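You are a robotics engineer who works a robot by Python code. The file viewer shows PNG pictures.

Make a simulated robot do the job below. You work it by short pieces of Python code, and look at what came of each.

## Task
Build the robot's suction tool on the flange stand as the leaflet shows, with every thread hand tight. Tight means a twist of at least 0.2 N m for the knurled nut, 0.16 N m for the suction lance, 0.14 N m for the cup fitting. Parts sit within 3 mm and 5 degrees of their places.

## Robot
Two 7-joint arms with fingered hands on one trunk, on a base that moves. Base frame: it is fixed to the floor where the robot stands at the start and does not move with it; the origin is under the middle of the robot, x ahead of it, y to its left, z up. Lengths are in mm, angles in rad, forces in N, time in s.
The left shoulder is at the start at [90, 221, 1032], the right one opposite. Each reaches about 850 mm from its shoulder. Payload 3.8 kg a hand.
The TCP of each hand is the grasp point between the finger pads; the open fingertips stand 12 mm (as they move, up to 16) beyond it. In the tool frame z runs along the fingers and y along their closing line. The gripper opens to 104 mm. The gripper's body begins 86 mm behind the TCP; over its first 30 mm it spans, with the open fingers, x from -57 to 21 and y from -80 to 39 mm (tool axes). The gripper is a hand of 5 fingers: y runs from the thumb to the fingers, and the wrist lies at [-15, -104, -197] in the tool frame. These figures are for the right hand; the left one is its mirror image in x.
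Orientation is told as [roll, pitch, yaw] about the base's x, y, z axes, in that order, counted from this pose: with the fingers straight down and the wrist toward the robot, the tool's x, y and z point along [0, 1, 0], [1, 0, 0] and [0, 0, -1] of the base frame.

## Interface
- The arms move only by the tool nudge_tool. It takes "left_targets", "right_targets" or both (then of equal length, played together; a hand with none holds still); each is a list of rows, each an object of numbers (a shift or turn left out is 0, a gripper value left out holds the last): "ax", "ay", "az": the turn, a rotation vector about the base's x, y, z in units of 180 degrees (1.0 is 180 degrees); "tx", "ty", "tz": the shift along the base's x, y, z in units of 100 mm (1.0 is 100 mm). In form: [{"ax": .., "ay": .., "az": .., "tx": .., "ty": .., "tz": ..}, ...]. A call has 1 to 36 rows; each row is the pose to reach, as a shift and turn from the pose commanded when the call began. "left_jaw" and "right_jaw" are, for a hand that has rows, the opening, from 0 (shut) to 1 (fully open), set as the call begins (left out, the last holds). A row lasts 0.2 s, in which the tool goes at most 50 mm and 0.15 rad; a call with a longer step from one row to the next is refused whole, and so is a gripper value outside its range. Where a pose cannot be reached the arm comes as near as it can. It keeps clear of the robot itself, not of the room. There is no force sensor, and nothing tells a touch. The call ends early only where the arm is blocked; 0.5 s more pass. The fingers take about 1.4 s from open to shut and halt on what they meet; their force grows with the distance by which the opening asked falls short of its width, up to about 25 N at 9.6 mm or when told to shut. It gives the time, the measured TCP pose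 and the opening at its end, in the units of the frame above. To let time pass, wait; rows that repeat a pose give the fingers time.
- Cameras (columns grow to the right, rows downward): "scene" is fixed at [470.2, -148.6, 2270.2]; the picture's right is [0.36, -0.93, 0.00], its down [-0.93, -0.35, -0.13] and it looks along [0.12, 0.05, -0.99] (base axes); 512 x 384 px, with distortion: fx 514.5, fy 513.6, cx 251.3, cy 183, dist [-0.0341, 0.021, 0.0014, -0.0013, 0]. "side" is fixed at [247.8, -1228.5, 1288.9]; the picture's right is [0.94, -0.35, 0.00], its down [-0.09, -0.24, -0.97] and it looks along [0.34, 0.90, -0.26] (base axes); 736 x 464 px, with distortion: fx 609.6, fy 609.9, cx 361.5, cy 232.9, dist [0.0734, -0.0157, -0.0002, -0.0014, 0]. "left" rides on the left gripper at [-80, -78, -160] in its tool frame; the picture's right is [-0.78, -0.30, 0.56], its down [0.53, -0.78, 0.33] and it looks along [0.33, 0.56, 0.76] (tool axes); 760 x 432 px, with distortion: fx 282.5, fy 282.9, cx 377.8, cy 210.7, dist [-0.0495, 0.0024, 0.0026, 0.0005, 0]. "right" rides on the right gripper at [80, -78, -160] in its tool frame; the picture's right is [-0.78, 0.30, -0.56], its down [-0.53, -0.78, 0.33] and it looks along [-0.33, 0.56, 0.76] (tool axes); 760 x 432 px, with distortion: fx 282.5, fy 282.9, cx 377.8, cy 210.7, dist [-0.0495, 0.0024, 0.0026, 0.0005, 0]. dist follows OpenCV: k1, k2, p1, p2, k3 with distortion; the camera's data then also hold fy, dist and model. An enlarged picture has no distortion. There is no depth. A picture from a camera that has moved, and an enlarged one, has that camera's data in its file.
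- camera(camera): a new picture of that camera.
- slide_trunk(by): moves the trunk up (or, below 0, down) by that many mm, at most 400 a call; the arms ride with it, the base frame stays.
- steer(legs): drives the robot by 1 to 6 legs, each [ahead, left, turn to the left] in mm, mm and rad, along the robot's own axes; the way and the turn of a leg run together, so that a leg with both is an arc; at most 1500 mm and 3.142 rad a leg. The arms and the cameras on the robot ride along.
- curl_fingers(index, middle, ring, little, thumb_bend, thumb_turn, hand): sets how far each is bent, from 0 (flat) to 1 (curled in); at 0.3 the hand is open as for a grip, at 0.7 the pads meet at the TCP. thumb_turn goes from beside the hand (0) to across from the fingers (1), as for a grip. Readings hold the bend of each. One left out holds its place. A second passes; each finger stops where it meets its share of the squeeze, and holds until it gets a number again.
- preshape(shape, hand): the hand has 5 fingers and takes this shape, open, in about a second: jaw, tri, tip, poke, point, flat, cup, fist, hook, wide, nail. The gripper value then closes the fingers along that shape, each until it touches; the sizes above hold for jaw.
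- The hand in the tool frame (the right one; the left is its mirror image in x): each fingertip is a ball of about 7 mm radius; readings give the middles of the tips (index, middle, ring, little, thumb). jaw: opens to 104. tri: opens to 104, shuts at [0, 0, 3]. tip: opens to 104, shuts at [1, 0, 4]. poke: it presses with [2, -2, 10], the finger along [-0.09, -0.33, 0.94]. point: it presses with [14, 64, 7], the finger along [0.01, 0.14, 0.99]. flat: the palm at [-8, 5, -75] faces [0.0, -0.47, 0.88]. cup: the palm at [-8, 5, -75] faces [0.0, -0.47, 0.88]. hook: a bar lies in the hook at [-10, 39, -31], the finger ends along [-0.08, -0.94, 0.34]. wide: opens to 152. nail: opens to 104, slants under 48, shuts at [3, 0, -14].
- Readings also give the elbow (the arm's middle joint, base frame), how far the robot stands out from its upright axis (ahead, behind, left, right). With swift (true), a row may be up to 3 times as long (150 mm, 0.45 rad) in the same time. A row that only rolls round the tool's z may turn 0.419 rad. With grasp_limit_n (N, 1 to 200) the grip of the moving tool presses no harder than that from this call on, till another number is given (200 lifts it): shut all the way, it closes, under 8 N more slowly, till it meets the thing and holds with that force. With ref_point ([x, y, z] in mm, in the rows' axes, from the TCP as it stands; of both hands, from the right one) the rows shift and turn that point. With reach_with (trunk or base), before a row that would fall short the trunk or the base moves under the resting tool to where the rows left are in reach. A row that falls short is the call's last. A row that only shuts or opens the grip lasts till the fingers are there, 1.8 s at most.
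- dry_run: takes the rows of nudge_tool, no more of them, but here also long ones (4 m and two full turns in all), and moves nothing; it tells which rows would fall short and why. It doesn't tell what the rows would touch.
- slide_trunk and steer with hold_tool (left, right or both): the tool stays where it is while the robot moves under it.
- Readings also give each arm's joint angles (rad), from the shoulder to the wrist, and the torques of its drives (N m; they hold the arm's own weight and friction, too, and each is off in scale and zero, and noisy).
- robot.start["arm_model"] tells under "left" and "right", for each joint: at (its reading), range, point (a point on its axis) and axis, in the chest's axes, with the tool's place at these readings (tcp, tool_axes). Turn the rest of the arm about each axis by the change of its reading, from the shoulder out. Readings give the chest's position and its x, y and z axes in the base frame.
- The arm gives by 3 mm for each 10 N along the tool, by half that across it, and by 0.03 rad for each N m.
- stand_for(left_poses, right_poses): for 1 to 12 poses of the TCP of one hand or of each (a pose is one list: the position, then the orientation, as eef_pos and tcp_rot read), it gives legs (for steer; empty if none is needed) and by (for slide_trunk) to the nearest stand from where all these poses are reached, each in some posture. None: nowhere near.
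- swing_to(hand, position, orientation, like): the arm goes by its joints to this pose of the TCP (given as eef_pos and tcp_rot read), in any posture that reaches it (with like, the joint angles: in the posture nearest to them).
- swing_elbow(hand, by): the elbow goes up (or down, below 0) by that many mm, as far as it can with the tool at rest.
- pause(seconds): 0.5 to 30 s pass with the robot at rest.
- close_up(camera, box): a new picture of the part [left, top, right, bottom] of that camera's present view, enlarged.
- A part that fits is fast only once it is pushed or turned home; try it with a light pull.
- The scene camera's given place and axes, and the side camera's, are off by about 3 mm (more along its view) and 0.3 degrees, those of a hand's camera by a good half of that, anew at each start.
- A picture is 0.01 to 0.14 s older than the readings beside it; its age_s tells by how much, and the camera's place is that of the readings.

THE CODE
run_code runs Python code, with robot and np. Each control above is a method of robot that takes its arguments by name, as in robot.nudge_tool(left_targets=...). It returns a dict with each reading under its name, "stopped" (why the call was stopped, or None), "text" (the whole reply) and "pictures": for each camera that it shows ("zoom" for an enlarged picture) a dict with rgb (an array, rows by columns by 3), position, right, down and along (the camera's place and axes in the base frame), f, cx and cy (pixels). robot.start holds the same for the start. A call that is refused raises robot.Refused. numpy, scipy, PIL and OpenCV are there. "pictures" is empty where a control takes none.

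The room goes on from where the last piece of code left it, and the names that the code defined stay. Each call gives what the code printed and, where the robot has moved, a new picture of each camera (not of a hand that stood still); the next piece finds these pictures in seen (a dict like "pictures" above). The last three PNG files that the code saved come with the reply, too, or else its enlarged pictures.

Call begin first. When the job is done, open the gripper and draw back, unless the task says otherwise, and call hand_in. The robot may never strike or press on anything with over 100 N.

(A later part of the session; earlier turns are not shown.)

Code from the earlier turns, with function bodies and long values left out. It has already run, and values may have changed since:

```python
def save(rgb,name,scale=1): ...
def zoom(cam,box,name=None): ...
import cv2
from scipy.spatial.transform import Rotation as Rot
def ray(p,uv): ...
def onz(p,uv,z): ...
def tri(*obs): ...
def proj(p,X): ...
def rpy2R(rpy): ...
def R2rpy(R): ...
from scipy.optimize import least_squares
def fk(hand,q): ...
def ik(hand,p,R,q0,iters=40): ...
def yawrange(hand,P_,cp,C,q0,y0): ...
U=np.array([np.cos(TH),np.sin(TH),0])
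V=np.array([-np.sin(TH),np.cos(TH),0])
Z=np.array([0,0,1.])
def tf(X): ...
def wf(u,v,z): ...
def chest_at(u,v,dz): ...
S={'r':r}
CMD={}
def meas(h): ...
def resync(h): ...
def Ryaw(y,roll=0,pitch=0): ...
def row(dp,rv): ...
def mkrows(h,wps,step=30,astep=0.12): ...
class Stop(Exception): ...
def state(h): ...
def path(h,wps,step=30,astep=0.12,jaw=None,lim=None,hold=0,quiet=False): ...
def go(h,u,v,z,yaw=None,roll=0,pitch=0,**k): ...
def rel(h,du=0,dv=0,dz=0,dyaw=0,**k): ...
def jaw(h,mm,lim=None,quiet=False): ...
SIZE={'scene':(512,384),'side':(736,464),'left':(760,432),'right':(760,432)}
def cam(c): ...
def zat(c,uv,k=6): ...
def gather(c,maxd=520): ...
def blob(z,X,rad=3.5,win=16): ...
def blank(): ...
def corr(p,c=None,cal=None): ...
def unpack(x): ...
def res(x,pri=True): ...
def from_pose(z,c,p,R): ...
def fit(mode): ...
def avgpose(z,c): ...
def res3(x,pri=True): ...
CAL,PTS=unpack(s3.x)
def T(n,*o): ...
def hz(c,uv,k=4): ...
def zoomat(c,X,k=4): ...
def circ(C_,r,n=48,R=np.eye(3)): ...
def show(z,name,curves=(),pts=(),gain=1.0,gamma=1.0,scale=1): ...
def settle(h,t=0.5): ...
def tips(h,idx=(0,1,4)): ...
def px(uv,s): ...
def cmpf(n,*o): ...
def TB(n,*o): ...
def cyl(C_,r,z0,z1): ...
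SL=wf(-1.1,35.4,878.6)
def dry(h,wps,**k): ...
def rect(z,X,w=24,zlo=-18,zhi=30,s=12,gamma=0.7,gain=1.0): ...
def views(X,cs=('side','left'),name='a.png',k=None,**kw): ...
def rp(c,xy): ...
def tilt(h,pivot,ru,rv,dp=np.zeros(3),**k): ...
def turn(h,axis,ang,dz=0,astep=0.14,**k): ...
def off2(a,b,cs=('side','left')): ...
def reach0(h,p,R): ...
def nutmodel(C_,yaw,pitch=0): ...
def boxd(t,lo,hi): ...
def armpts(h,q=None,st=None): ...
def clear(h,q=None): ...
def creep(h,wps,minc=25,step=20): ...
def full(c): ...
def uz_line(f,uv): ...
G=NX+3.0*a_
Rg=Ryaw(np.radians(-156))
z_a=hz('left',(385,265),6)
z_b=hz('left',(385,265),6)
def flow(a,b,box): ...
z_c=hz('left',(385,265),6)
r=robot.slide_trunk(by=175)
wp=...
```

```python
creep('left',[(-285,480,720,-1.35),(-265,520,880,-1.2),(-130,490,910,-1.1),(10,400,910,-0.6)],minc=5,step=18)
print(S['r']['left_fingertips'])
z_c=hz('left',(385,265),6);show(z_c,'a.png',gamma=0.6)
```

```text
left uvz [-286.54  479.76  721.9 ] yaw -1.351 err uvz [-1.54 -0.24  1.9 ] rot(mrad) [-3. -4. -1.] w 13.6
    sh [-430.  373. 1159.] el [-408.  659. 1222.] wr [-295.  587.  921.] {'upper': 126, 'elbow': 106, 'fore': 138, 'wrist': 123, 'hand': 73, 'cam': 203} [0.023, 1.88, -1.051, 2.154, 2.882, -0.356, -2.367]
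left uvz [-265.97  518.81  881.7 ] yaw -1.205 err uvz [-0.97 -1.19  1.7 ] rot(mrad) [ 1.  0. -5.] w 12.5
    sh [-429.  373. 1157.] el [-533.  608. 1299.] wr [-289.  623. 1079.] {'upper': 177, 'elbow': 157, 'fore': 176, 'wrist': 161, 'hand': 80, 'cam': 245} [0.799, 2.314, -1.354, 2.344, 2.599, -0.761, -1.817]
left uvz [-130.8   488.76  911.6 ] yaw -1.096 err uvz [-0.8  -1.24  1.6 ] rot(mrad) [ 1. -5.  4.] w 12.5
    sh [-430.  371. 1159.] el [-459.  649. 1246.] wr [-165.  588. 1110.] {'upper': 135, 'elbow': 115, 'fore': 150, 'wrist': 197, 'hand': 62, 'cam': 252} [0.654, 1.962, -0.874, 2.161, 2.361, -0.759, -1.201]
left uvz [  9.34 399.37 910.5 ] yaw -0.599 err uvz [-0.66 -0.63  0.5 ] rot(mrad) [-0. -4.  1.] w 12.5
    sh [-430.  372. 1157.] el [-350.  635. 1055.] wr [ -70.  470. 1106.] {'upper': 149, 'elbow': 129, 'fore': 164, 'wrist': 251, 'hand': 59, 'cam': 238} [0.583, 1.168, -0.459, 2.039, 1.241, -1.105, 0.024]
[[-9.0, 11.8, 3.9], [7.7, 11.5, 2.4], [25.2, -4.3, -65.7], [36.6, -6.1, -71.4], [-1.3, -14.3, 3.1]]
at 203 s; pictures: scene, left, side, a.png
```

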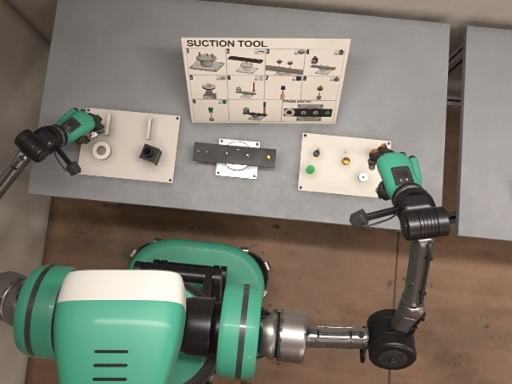

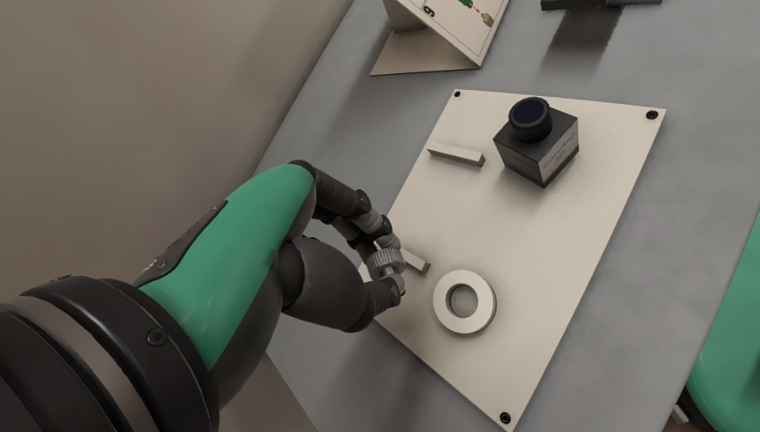

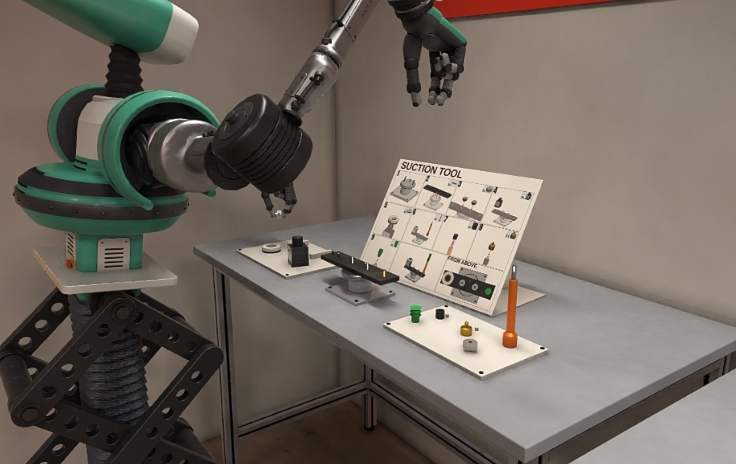

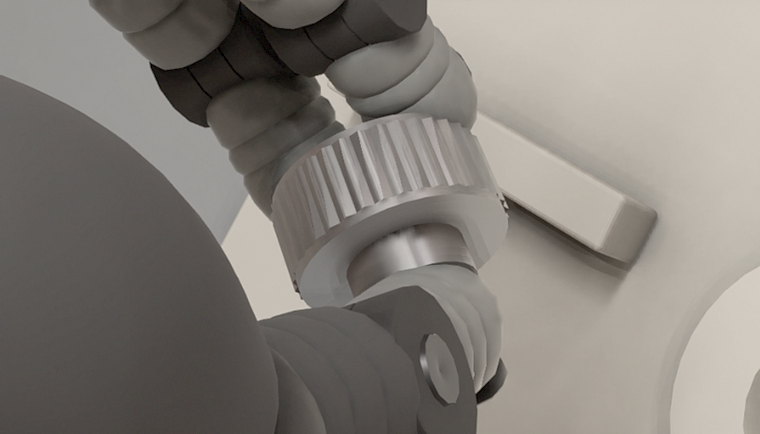

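```python
go('right',-110,-280,1240,0.0)
r=robot.swing_elbow(hand='right',by=130);S['r']=r
go('left',68,333,880,0,step=18)
go('left',68,333,836,0,step=8,hold=1)
XN=wf(68,333,821)
views(XN,cs=('side','left'),zlo=-18,zhi=30)
```

```text
right uvz [-112.49 -280.53 1240.5 ] yaw 0.002 err uvz [-2.49 -0.53  0.5 ] rot(mrad) [ 1. -5.  2.] w 36.0
left uvz [ 67.18 330.92 881.3 ] yaw -0.003 err uvz [-0.82 -2.08  1.3 ] rot(mrad) [-3. -1. -3.] w 12.5
left uvz [ 66.63 332.32 836.7 ] yaw -0.005 err uvz [-1.37 -0.68  0.7 ] rot(mrad) [-3. -1. -5.] w 13.1
at 209 s; pictures: scene, right, left, side, a.png
```

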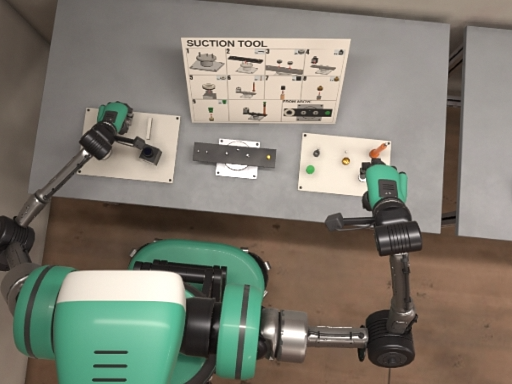

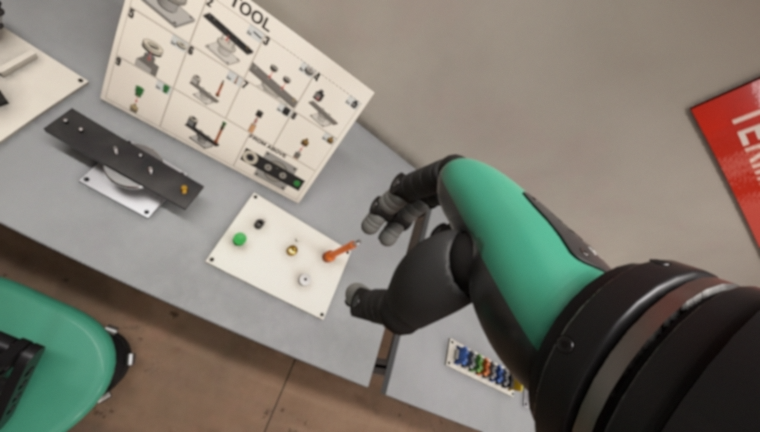

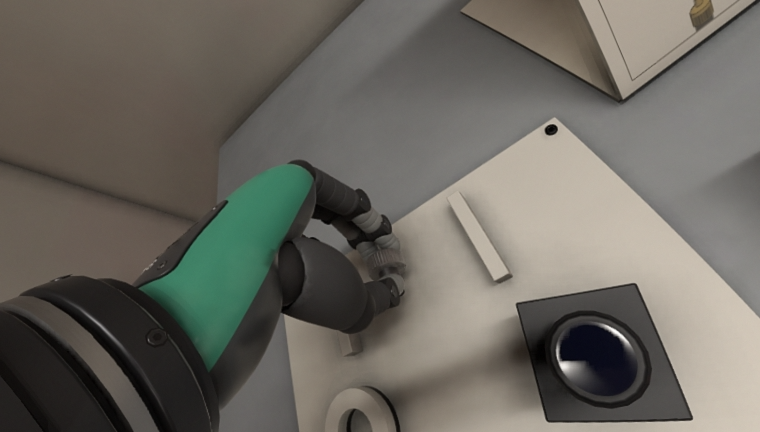

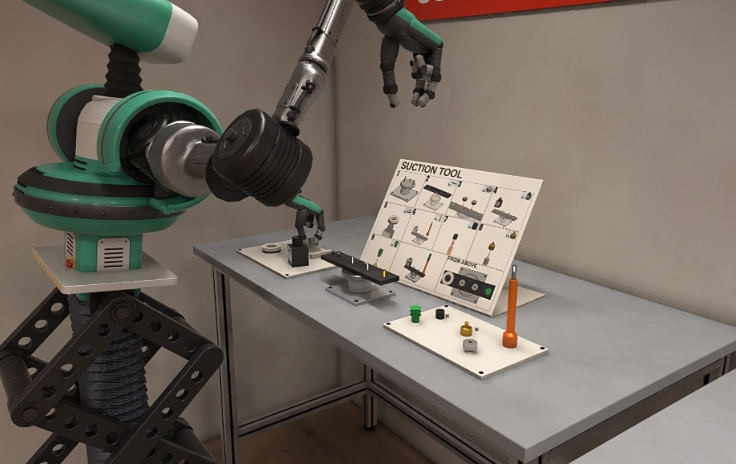

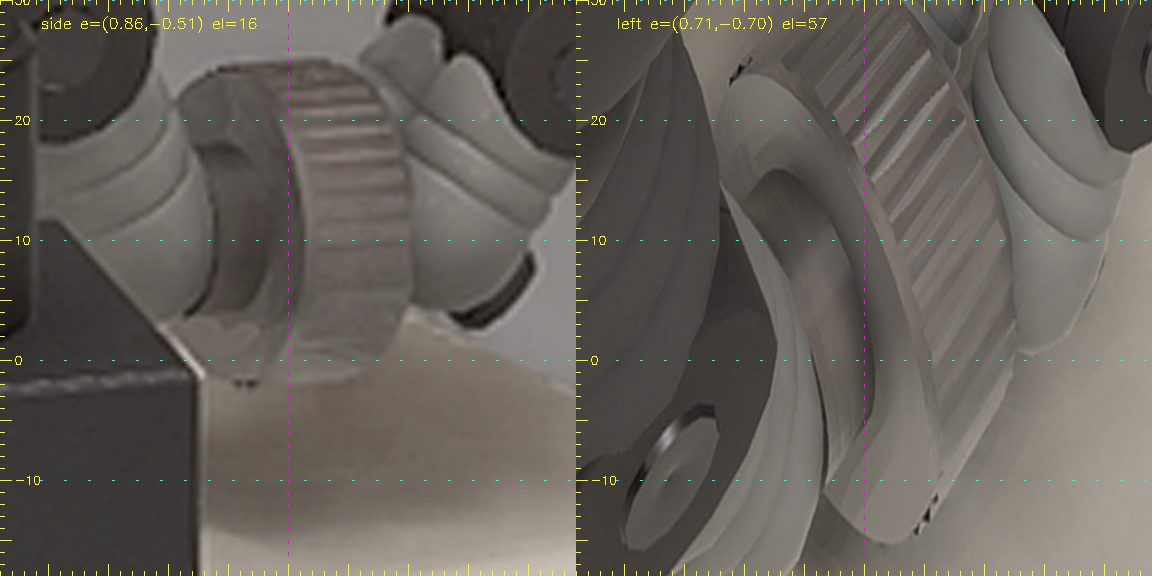

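```python
rel('left',dz=-11.7,step=2,hold=2)
views(XN,cs=('side',),zlo=-18,zhi=30,name='b.png')
jaw('left',22,lim=7)
jaw('left',60)
views(XN,cs=('side',),zlo=-18,zhi=30,name='c.png')
z=zoomat('left',XN,3);show(z,'a.png',nutmodel(XN+1*U,np.pi),tips('left'),gamma=0.7)
```

```text
left uvz [ 66.22 332.32 825.5 ] yaw -0.005 err uvz [-1.78 -0.68  1.2 ] rot(mrad) [-3. -2. -5.] w 13.2
left uvz [ 66.31 332.3  825.8 ] yaw -0.005 err uvz [-1.69 -0.7   1.5 ] rot(mrad) [-3. -2. -5.] w 21.9 [[-8.7, 18.3, 3.6], [8.5, 18.4, 4.2], [25.0, -7.2, -58.9], [36.3, -8.5, -64.6], [0.7, -18.9, 3.5]]
left uvz [ 66.22 332.32 825.7 ] yaw -0.005 err uvz [-1.78 -0.68  1.4 ] rot(mrad) [-3. -2. -5.] w 58.2 [[-9.2, 36.5, 3.6], [9.1, 36.5, 3.6], [24.8, -7.1, -55.9], [35.4, -8.5, -62.6], [-0.5, -37.9, 3.2]]
at 213 s; pictures: scene, left, side, b.png, c.png, a.png
```

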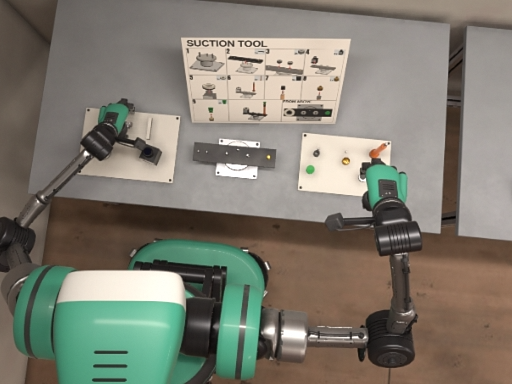

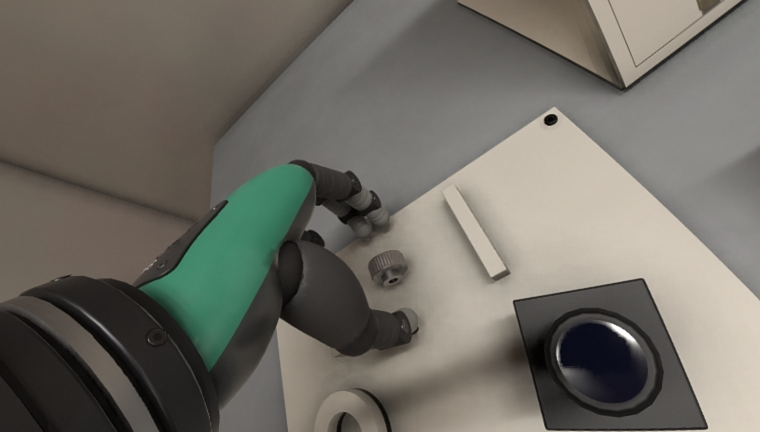

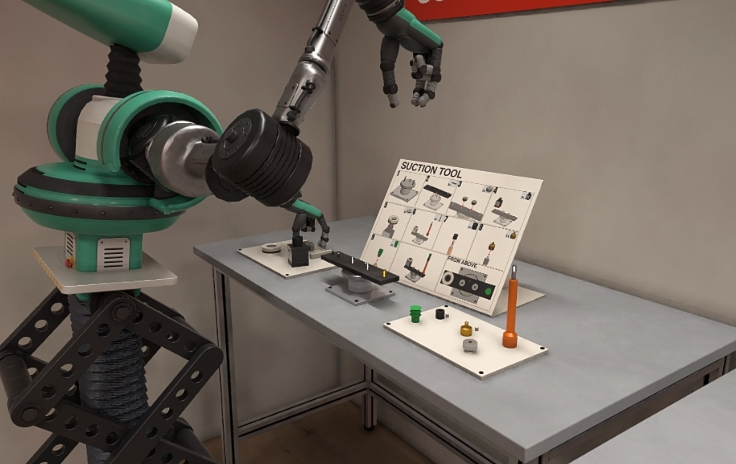

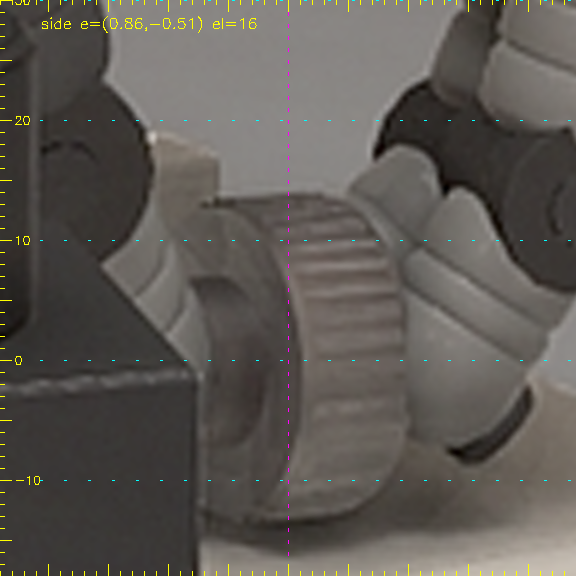

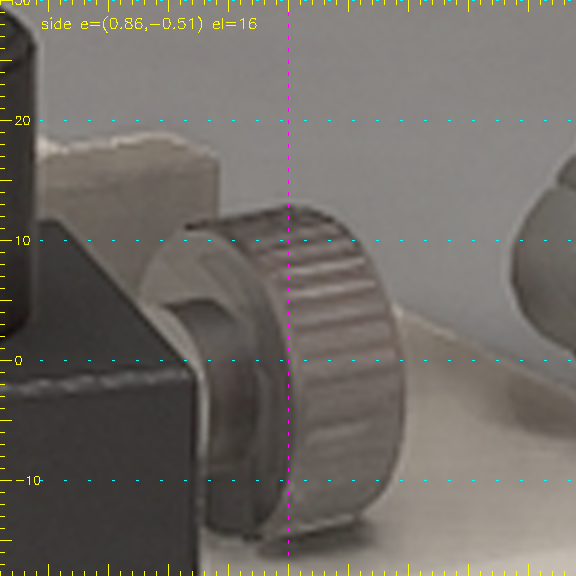

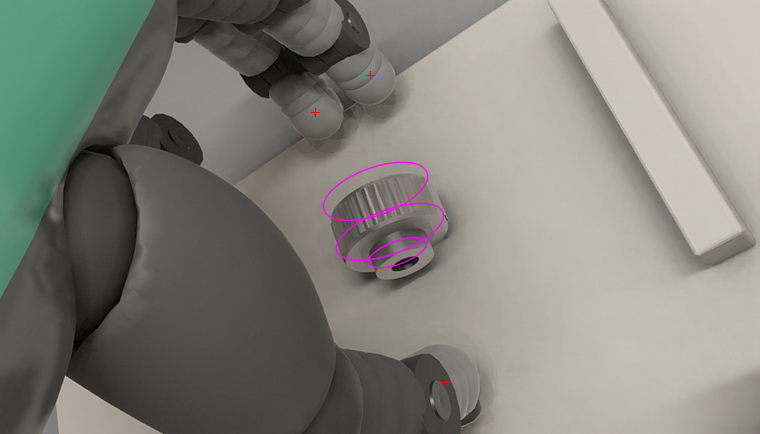

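```python
rel('left',du=-19,dz=10,step=5,hold=1)
views(XN,cs=('side',),zlo=-18,zhi=30,name='b.png')
p,R=CMD['left']
path('left',[(p-6*U,R),(p-21*U+5*Z,R)],step=1.5,hold=2)
z=zoomat('left',XN-10*U,3);show(z,'a.png',gamma=0.7)
```

```text
left uvz [ 48.39 333.49 835.2 ] yaw -0.005 err uvz [-0.61  0.49  0.9 ] rot(mrad) [-3. -2. -5.] w 58.6
left uvz [ 25.69 331.63 840.5 ] yaw -0.005 err uvz [-2.31 -1.37  1.2 ] rot(mrad) [-3. -2. -5.] w 58.9
at 219 s; pictures: scene, left, side, b.png, a.png
```

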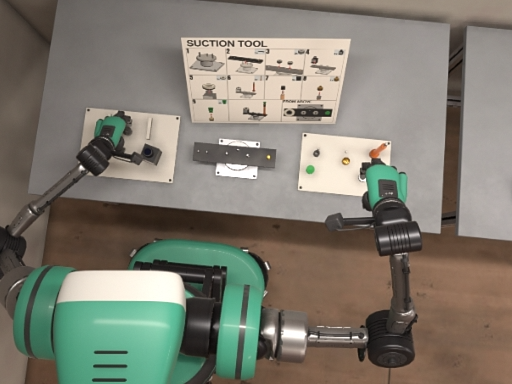

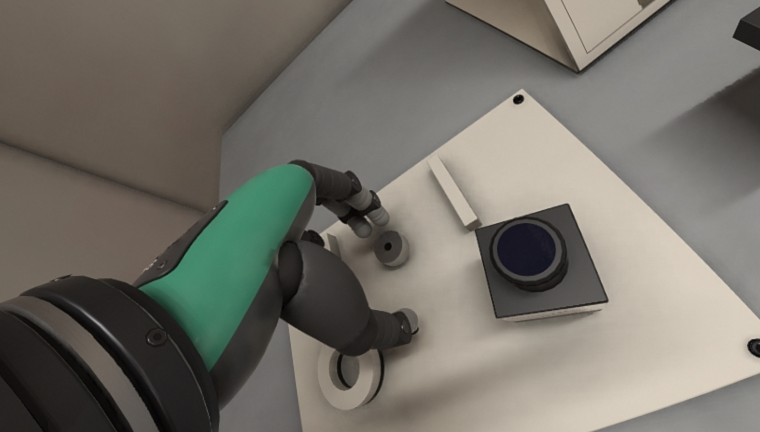

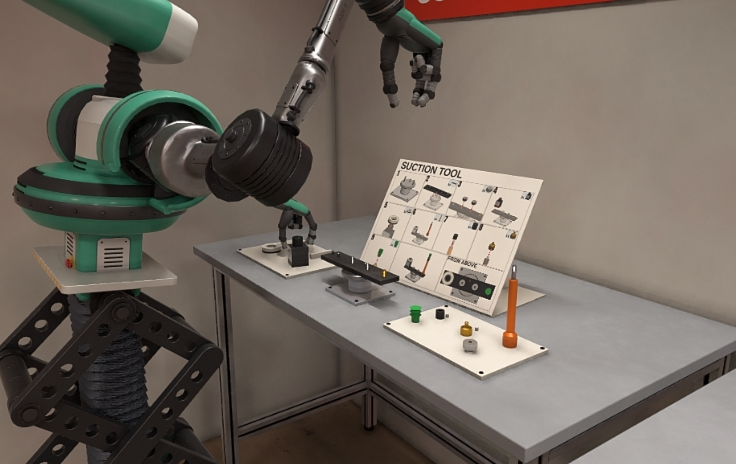

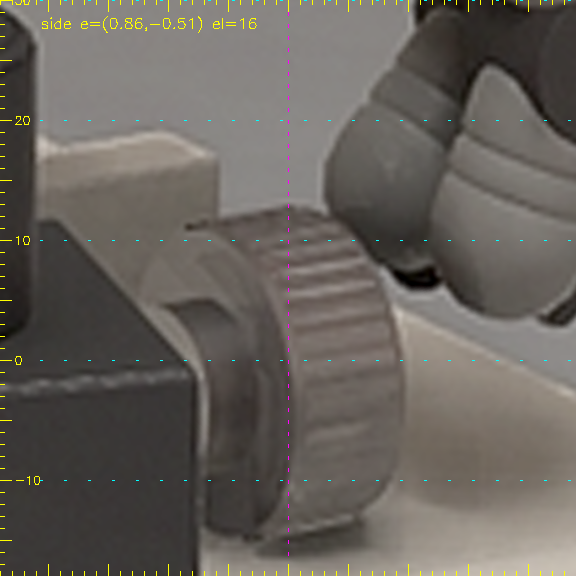

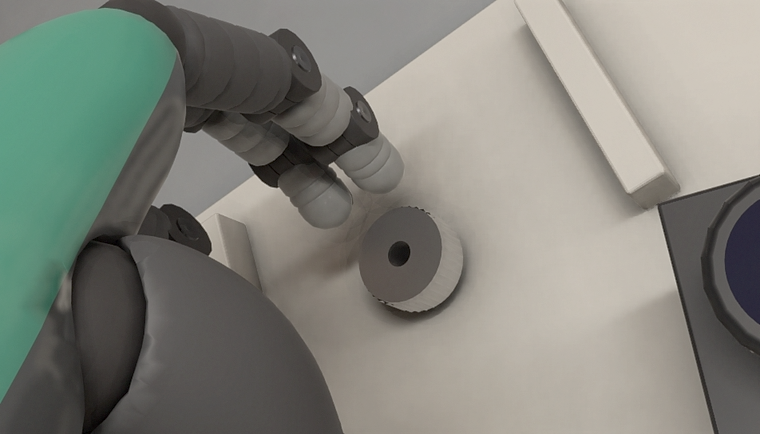

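```python
N1=onz(z,(398.5,254),823.9);print(tf(N1))
p,R=CMD['left'];CMD['left']=(p-1.2*U-0.8*V+1.1*Z,R)
t=tf(N1)
go('left',t[0]-0.5,t[1],850,0,jaw=44/104,step=8,hold=1)
zs=zoomat('side',N1,6);zl=zoomat('left',N1,4)
show(zl,'a.png',cyl(N1,13,813,823.9),tips('left'),gamma=0.7)
go('left',t[0]-0.5,t[1],823.5,0,step=6,hold=2)
zl=zoomat('left',N1,4);show(zl,'b.png',cyl(N1,13,813,823.9),tips('left'),gamma=0.7)
```

```text
[ 45.1  332.14 823.9 ]
left uvz [ 44.1  330.72 848.1 ] yaw -0.005 err uvz [-0.5  -1.42 -1.9 ] rot(mrad) [-3. -2. -5.] w 43.7
left uvz [ 44.67 332.02 823.  ] yaw -0.005 err uvz [ 0.07 -0.13 -0.5 ] rot(mrad) [-3. -2. -5.] w 44.4
at 221 s; pictures: scene, left, side, a.png, b.png
```

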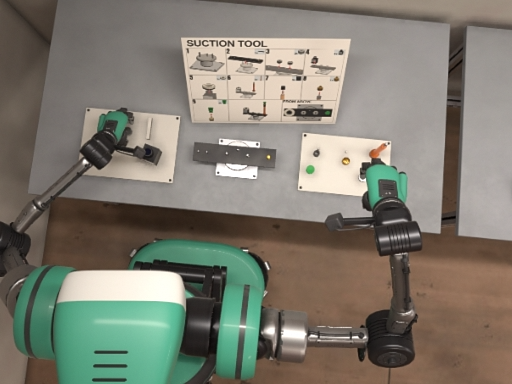

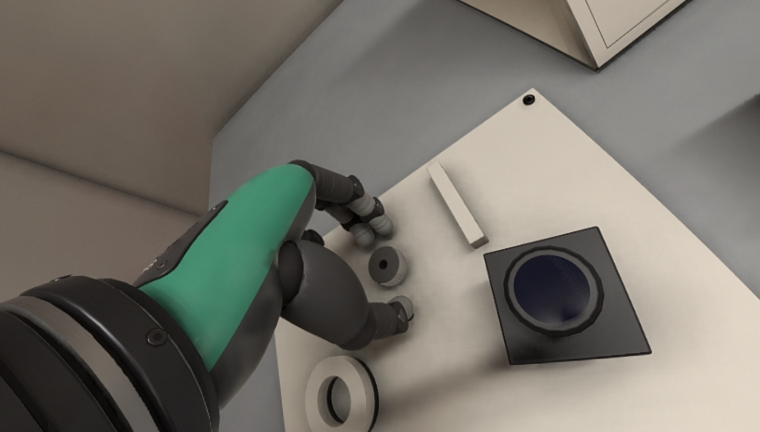

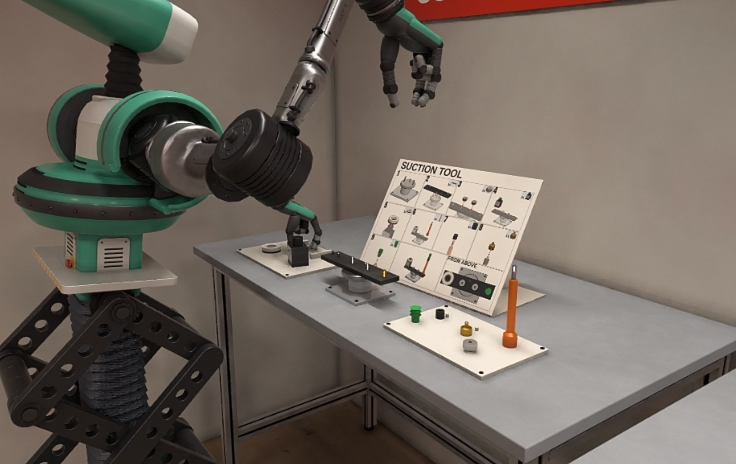

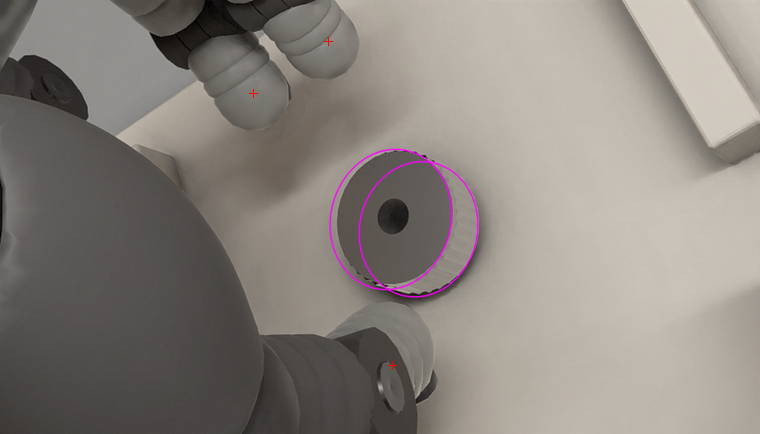

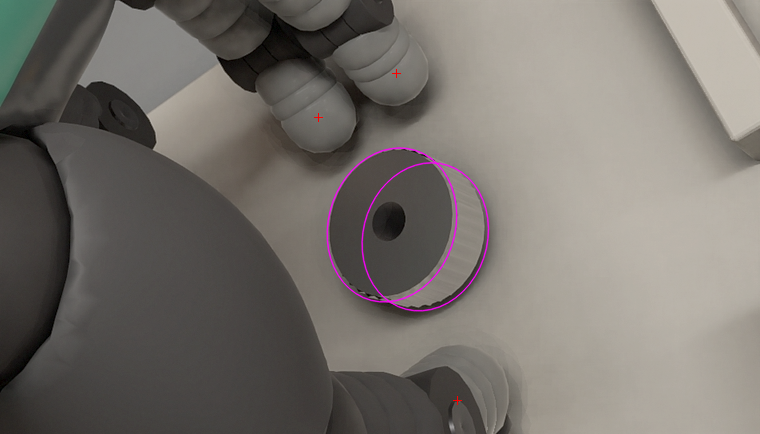

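```python
def hole(z,guess,r=40):
    g=cv2.GaussianBlur(z['rgb'].astype(np.float32).mean(2),(0,0),1.5)
    x,y=int(guess[0]),int(guess[1]);sub=g[y-r:y+r,x-r:x+r]
    bg=np.median(np.r_[sub[0],sub[-1],sub[:,0],sub[:,-1]]);m=(sub<bg*0.75).astype(np.uint8)
    n,lab,st_,cen=cv2.connectedComponentsWithStats(m)
    if n<2: return None
    i=1+np.argmax(st_[1:,4]);return cen[i]+[x-r,y-r]
jaw('left',32,lim=7)
jaw('left',19,lim=7)
z0=hz('left',(385,263),6);show(z0,'a.png',gamma=0.7)
rel('left',dz=3.5,step=1.5,hold=1)
for i in range(5):
    z=hz('left',(385,263),6);print(S['r']['clock'],hole(z,(370,222),50),S['r']['left_grip_width'],[S['r']['left_fingertips'][k] for k in(0,1,4)])
    if i==0: show(z,'b.png',gamma=0.7)
    if i<4: S['r']=robot.pause(seconds=5)
show(z,'c.png',gamma=0.7)
```

```text
left uvz [ 44.72 332.21 823.3 ] yaw -0.005 err uvz [ 0.12  0.07 -0.2 ] rot(mrad) [-3. -2. -5.] w 30.1 [[-8.8, 22.0, 3.6], [9.2, 22.7, 4.2], [25.5, -6.9, -55.2], [37.4, -7.8, -62.3], [-0.4, -23.4, 2.7]]
left uvz [ 44.72 332.21 823.1 ] yaw -0.005 err uvz [ 0.12  0.07 -0.4 ] rot(mrad) [-3. -2. -5.] w 22.6 [[-8.1, 17.8, 4.6], [9.1, 18.3, 3.0], [25.0, -7.2, -59.8], [36.4, -8.0, -65.4], [0.4, -17.2, 2.6]]
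left uvz [ 46.19 330.77 827.9 ] yaw -0.005 err uvz [ 1.59 -1.37  0.9 ] rot(mrad) [-3. -2. -5.] w 22.6
224.7 [369.03 218.04] 22.6 [[-8.1, 17.8, 4.6], [9.1, 18.3, 3.0], [0.4, -17.2, 2.6]]
229.7 [369.3  221.76] 22.9 [[-7.9, 17.3, 2.9], [8.0, 16.5, 3.3], [0.4, -17.2, 2.6]]
234.7 [371.81 219.96] 22.6 [[-8.8, 17.2, 2.9], [8.0, 16.5, 3.3], [0.4, -17.2, 2.6]]
239.7 [371.8  220.01] 22.6 [[-8.8, 17.2, 2.9], [8.0, 16.5, 3.3], [0.4, -17.2, 2.6]]
244.7 [371.81 219.97] 22.6 [[-8.8, 17.2, 2.9], [8.0, 16.5, 3.3], [0.4, -17.2, 2.6]]
at 245 s; pictures: scene, left, side, a.png, b.png, c.png
```

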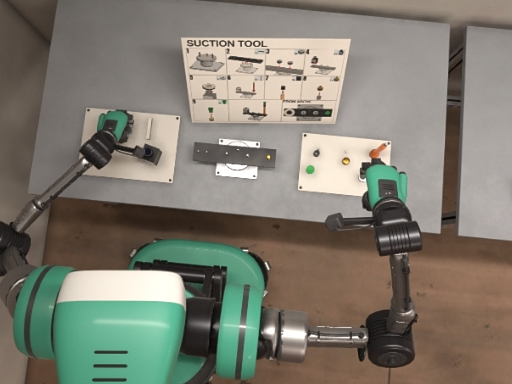

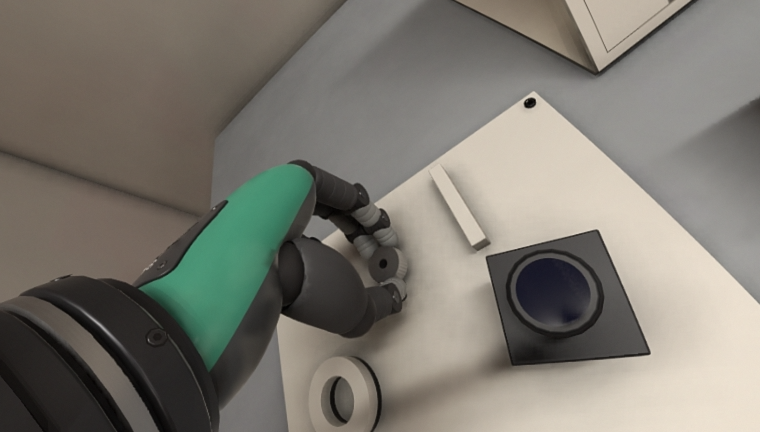

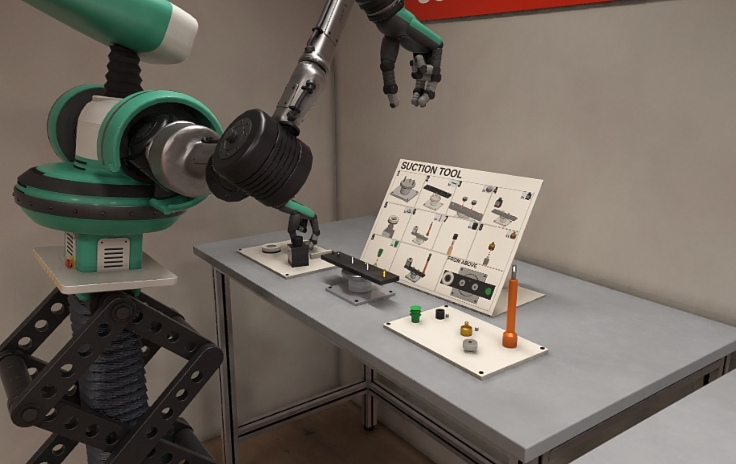

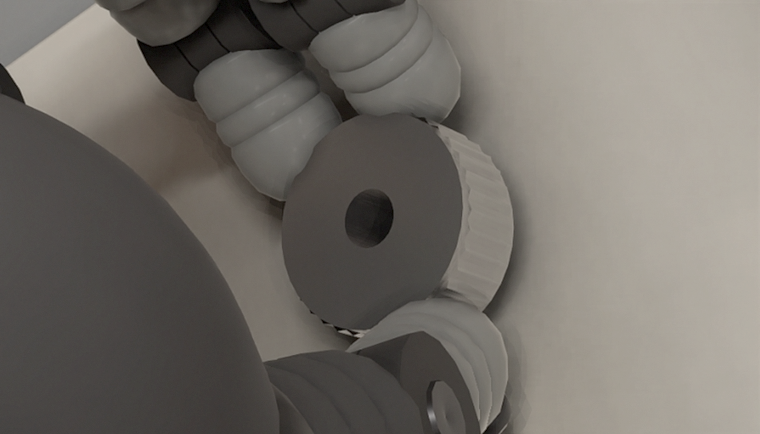

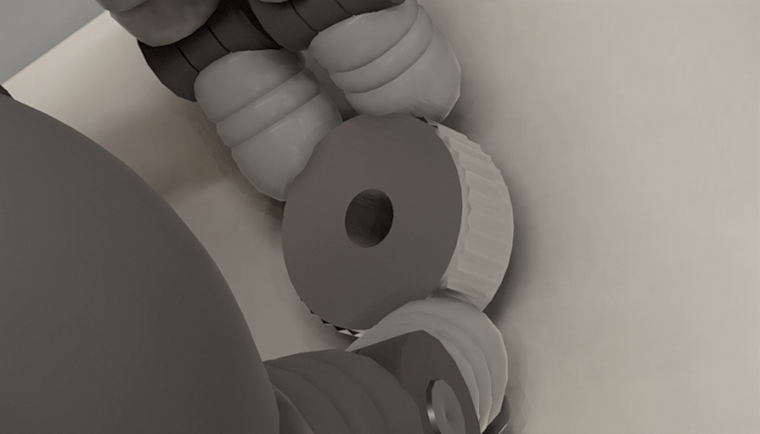

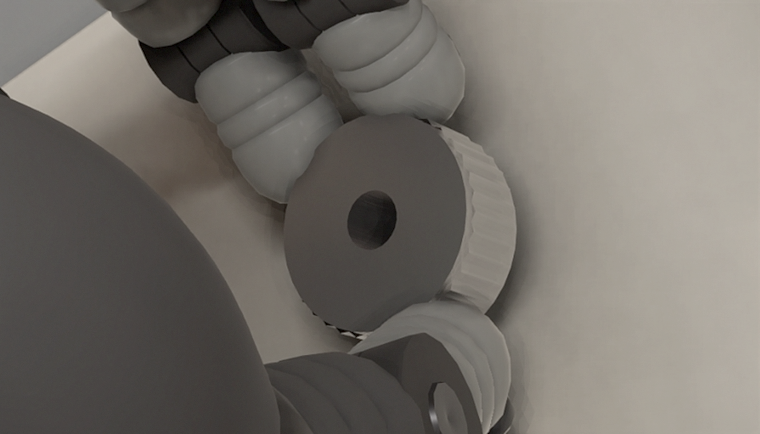

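```python
rel('left',dz=100,step=15)
go('left',-1.6,35.4,925,0,step=22)
go('left',-1.6,35.4,899,0,step=8,hold=2)
p,R=CMD['left']
dry('left',[(p,Ryaw(1.2))],astep=0.1)
dry('left',[(p,Ryaw(-1.4)),(p,Ryaw(-2.8))],astep=0.14)
print(clear('left'),S['r']['left_joint angles'],S['r']['left_fingertips'])
views(SL,cs=('side',),name='a.png')
zl=zoomat('left',SL+8*Z,4);show(zl,'b.png',cyl(SL,3,864.2,878.6)+cyl(SL,13,889,899.8),gamma=0.7,scale=1.5)
```

```text
left uvz [ 44.47 331.66 928.3 ] yaw -0.005 err uvz [-0.14 -0.49  1.3 ] rot(mrad) [-3. -2. -5.] w 22.6
left uvz [ -2.59  34.83 923.2 ] yaw -0.005 err uvz [-0.99 -0.57 -1.8 ] rot(mrad) [-2. -1. -5.] w 20.9
left uvz [ -1.64  36.02 897.  ] yaw -0.005 err uvz [-0.04  0.62 -2.  ] rot(mrad) [-3. -2. -5.] w 20.9
every row is in reach
left fingertips at the last pose, as now bent (base frame): [[697.0, 30.0, 896.0], [680.0, 33.0, 896.0], [662.0, 12.0, 962.0], [651.0, 12.0, 968.0], [686.0, -3.0, 896.0]]
every row is in reach
left fingertips at the last pose, as now bent (base frame): [[670.0, 12.0, 896.0], [679.0, -2.0, 896.0], [706.0, -3.0, 962.0], [713.0, -11.0, 968.0], [702.0, 25.0, 896.0]]
sh [-430.  371. 1159.] el [-183.  358. 1001.] wr [-107.   52. 1095.] {'upper': 146, 'elbow': 126, 'fore': 161, 'wrist': 240, 'hand': 48, 'cam': 228} [1.091, 0.049, -1.194, 1.681, 0.314, -1.742, 1.23] [[-8.0, 16.3, 2.8], [9.0, 16.5, 3.8], [25.5, -4.2, -63.4], [36.1, -6.5, -69.4], [0.8, -17.6, 2.8]]
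at 251 s; pictures: scene, left, side, a.png, b.png
```

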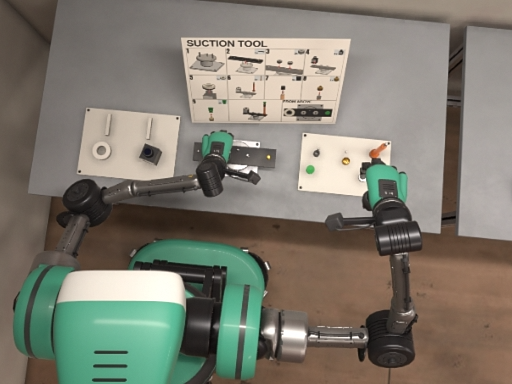

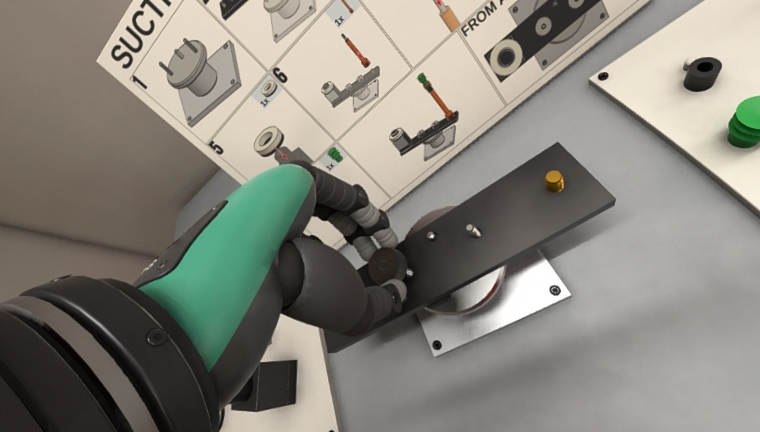

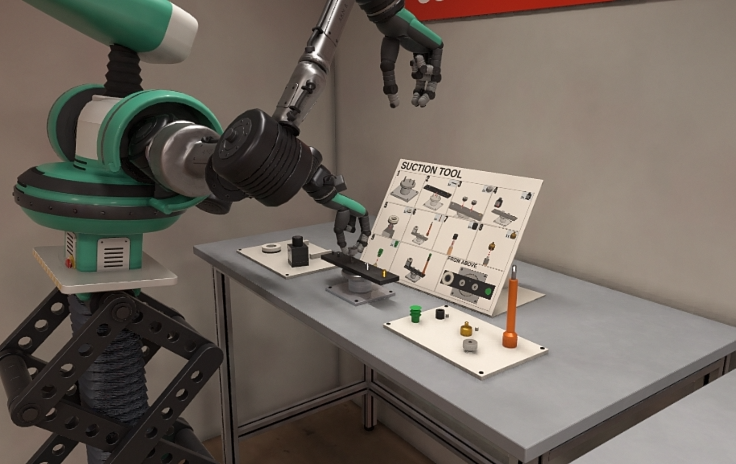

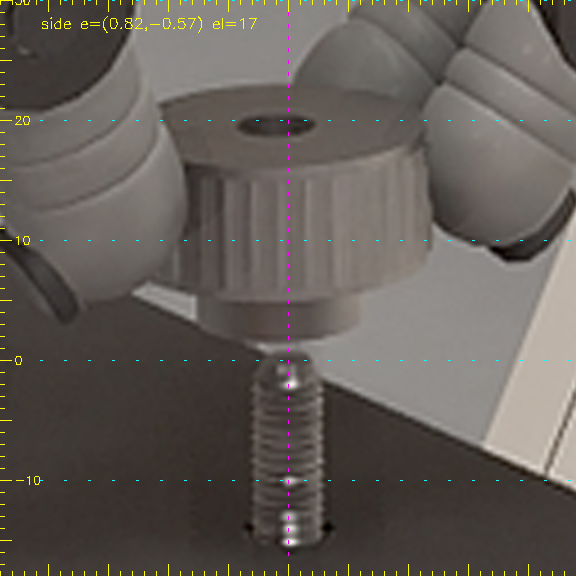

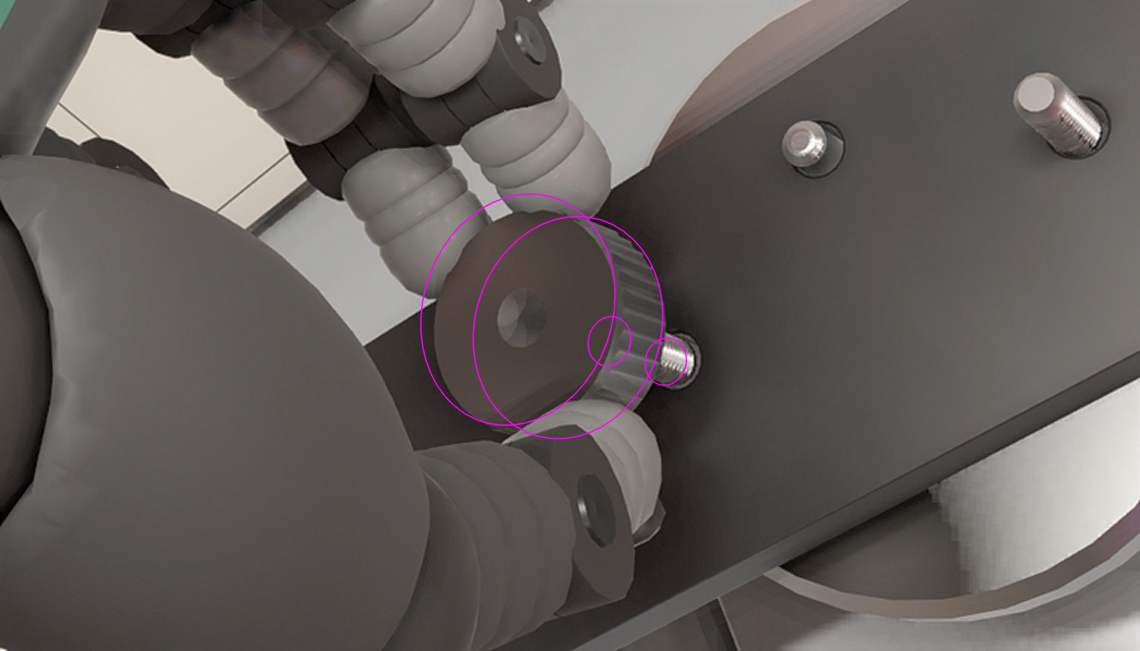

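```python
FIXC={}
def loc(c,nmax=5,verbose=True):
    f=full(c);W,H=SIZE[c];cand=[]
    for n,X in PTS.items():
        v=X-f['position']
        if v@f['along']<0.55*np.linalg.norm(v): continue
        uv=proj(f,X)
        if not(12<uv[0]<W-12 and 12<uv[1]<H-12): continue
        if blob(f,X,win=10) is None: continue
        cand.append((np.linalg.norm(v),n,uv))
    obs=[]
    for d,n,uv in sorted(cand,key=lambda a:a[0])[:nmax]:
        z=hz(c,uv,5);b=blob(z,PTS[n],win=9)
        if b is not None and np.linalg.norm(b-proj(z,PTS[n]))*d/z['f']<4.5: obs.append((n,z,b))
    p0=f['hp'][0]
    def app(z,x):
        dR=Rot.from_rotvec(x[3:]/1000).as_matrix();q=dict(z);q['position']=p0+x[:3]+dR@(z['position']-p0)
        for kk in('right','down','along'): q[kk]=dR@z[kk]
        q['hp']=(z['hp'][0]+x[:3],dR@z['hp'][1]);return q
    def rs(x):
        out=[]
        for n,z,b in obs:
            q=app(z,x);out+=list((proj(q,PTS[n])-b)*((PTS[n]-q['position'])@q['along'])/z['f']/0.15)
        return np.r_[out,x/np.array([.6,.6,.6,2.5,2.5,2.5])]
    s=least_squares(rs,np.zeros(6),loss='soft_l1')
    FIXC[c]=(tuple(S['r'][c+'_eef_pos']),lambda z,x=s.x:app(z,x))
    hp=app(f,s.x)['hp']
    if verbose: print('loc',c,[o[0] for o in obs],'rms',np.round(np.sqrt(np.mean(s.fun[:-6]**2))*0.15,2) if obs else None,'tcp',tf(hp[0]),'vs cmd',tf(hp[0])-tf(CMD[c][0]))
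    return hp
_zoomat=zoomat
def zoomat(c,X,k=4):
    z=_zoomat(c,X,k)
    if c in FIXC and np.linalg.norm(np.array(FIXC[c][0])-S['r'][c+'_eef_pos'])<0.5: z=FIXC[c][1](z)
    return z
hp=loc('left')
zl=zoomat('left',SL+8*Z,4)
X,e=tri(rp('side',(276,124)),(zl,px((521,317),1.5)));print('nut top',tf(X),e,'tool',hp[1].T@(X-hp[0]))
rel('left',dz=1.5)
turn('left',SL,0.8,hold=2)
hp=loc('left')
views(SL,cs=('side',),name='a.png')
zl=zoomat('left',SL+8*Z,4);show(zl,'b.png',cyl(SL,3,864.2,878.6)+cyl(SL,13,889,899.8),gamma=0.7,scale=1.5)
print(clear('left'),S['r']['left_joint angles'],S['r']['left_fingertips'])
```

```text
loc left ['sNR', 'sNL', 'rFL'] rms 0.02 tcp [ -1.44  36.56 898.71] vs cmd [ 0.16  1.16 -0.29]
nut top [ -1.22  37.02 897.89] [0.03, 0.03] tool [0.47 0.22 0.83]
left uvz [ -1.9   36.19 900.5 ] yaw -0.005 err uvz [-0.3   0.79  0.  ] rot(mrad) [-3. -2. -5.] w 20.9
left uvz [  0.33  34.13 899.8 ] yaw 0.801 err uvz [ 1.78 -0.91 -0.7 ] rot(mrad) [3. 3. 1.] w 20.7
loc left ['sFR', 'sNR', 'sFL', 'sNL', 'lFR'] rms 0.02 tcp [ -0.21  34.8  901.31] vs cmd [ 1.24 -0.24  0.81]
sh [-430.  372. 1158.] el [-158.  290. 1083.] wr [ -85.  -31. 1099.] {'upper': 227, 'elbow': 207, 'fore': 242, 'wrist': 243, 'hand': 51, 'cam': 231} [1.419, -0.182, -1.454, 1.279, 0.702, -2.016, 2.082] [[-8.0, 16.3, 2.8], [9.0, 16.5, 3.8], [25.5, -4.2, -63.4], [36.1, -6.5, -69.4], [0.8, -17.6, 2.8]]
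at 254 s; pictures: scene, left, side, a.png, b.png
```

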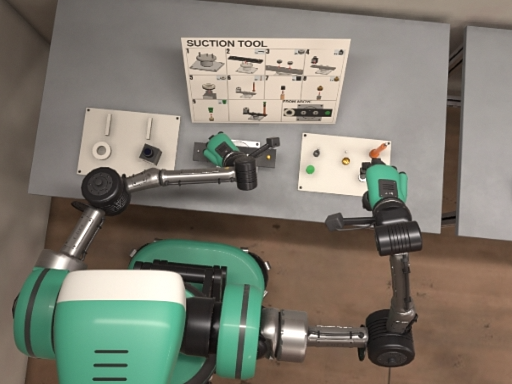

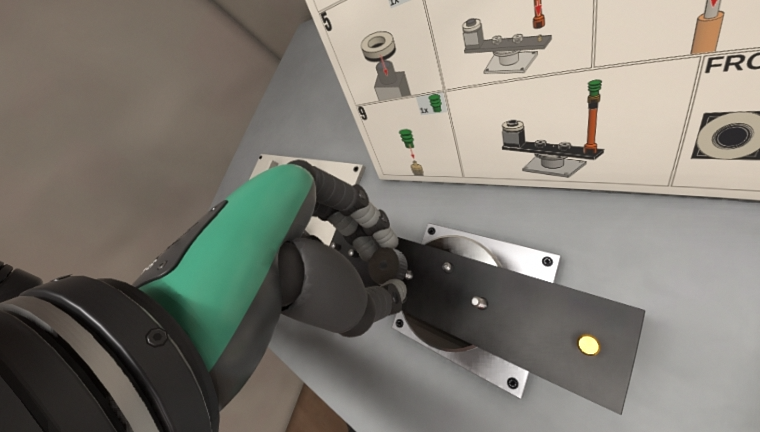

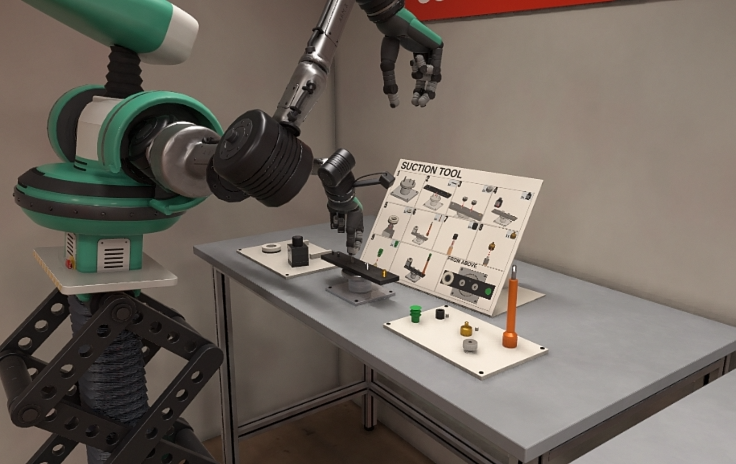

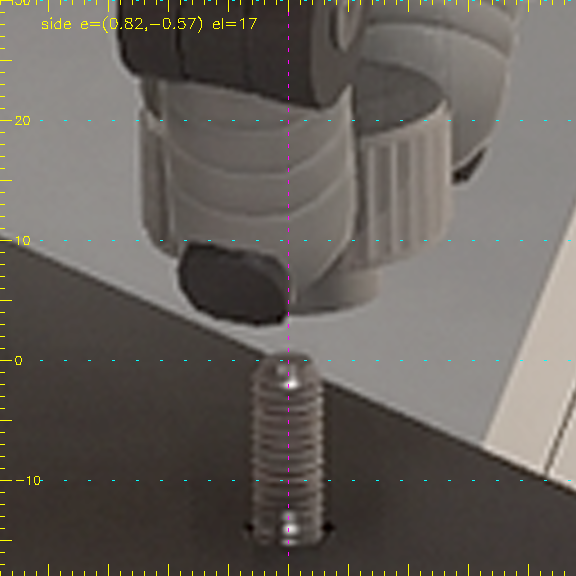

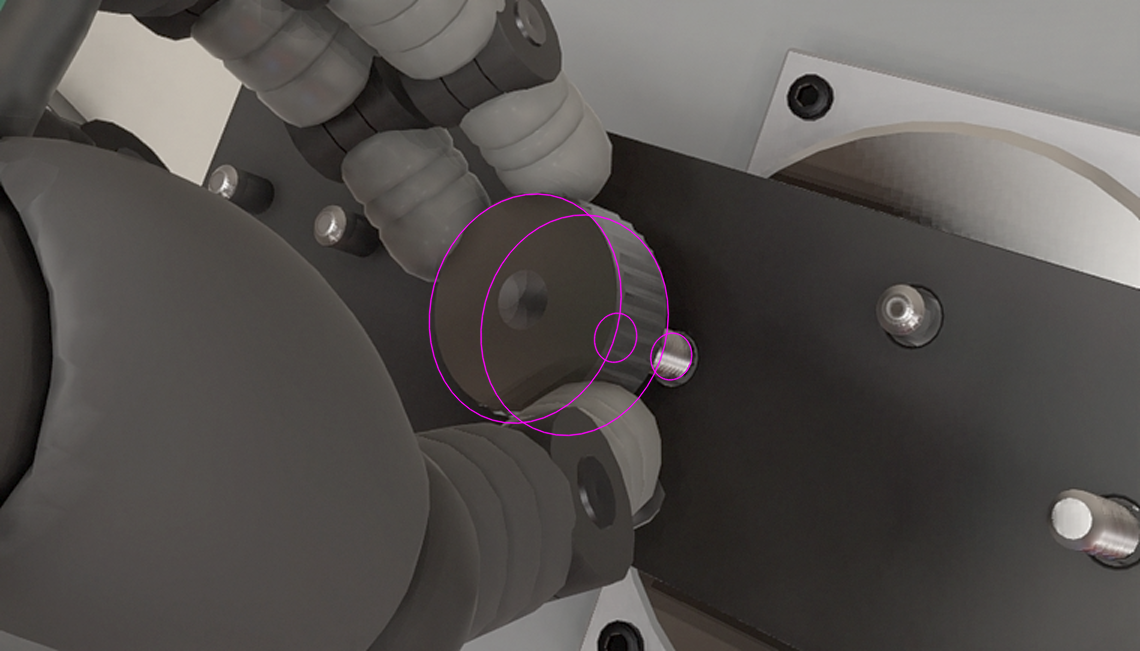

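```python
r=robot.swing_elbow(hand='left',by=70);S['r']=r;print(r['stopped'],state('left'),clear('left'),r['left_joint angles'])
TN=np.array([0.47,0.22,0.83])
def align(h,tp,axis,z=None,n=3,tol=0.45,gain=0.8):
    for i in range(n):
        hp=loc(h,verbose=False);X=hp[0]+hp[1]@tp;d=axis-X
        d[2]=0 if z is None else z-X[2]
        print('part at',tf(X),'off',np.array([-d@U,-d@V]))
        if np.linalg.norm(d[:2])<tol and abs(d[2])<0.8: break
        if i==n-1: break
        p,R=CMD[h];path(h,[(p+gain*d,R)],hold=1,quiet=True)
    return X
X=align('left',TN,SL,z=897.5,n=4)
views(SL,cs=('side',),name='a.png')
rel('left',dz=-5,step=1,hold=2)
hp=loc('left');print('nut top (if no slip)',tf(hp[0]+hp[1]@TN),S['r']['left_fingertips'],S['r']['left_joint torques'])
views(SL,cs=('side',),name='b.png')
z=hz('left',(385,263),6);show(z,'c.png',gamma=0.6)
```

```text
None left uvz [ -0.15  34.26 899.3 ] yaw 0.800 err uvz [ 1.3  -0.78 -1.2 ] rot(mrad) [1. 3. 0.] w 20.7 sh [-431.  371. 1159.] el [-149.  288. 1152.] wr [ -85.  -30. 1097.] {'upper': 296, 'elbow': 276, 'fore': 256, 'wrist': 241, 'hand': 49, 'cam': 229} [1.691, -0.188, -1.749, 1.278, 1.117, -1.817, 2.243]
part at [ -1.22  35.52 899.89] off [-0.12  0.12]
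part at [ -1.23  35.26 898.11] off [-0.13 -0.14]
left uvz [ -1.58  35.48 893.1 ] yaw 0.800 err uvz [-0.22  0.54 -0.48] rot(mrad) [1. 3. 0.] w 20.6
loc left ['sFR', 'sNR', 'sFL', 'sNL', 'lFR'] rms 0.01 tcp [ -0.66  35.38 893.85] vs cmd [0.7  0.43 0.27]
nut top (if no slip) [ -0.84  35.87 893.02] [[-8.0, 16.5, 4.4], [7.9, 16.9, 2.7], [24.8, -4.7, -64.1], [36.5, -6.4, -68.9], [0.4, -16.9, 2.9]] [14.02, -1.01, 6.76, 0.35, -0.65, -0.39, 0.05]
at 258 s; pictures: scene, left, side, a.png, b.png, c.png
```

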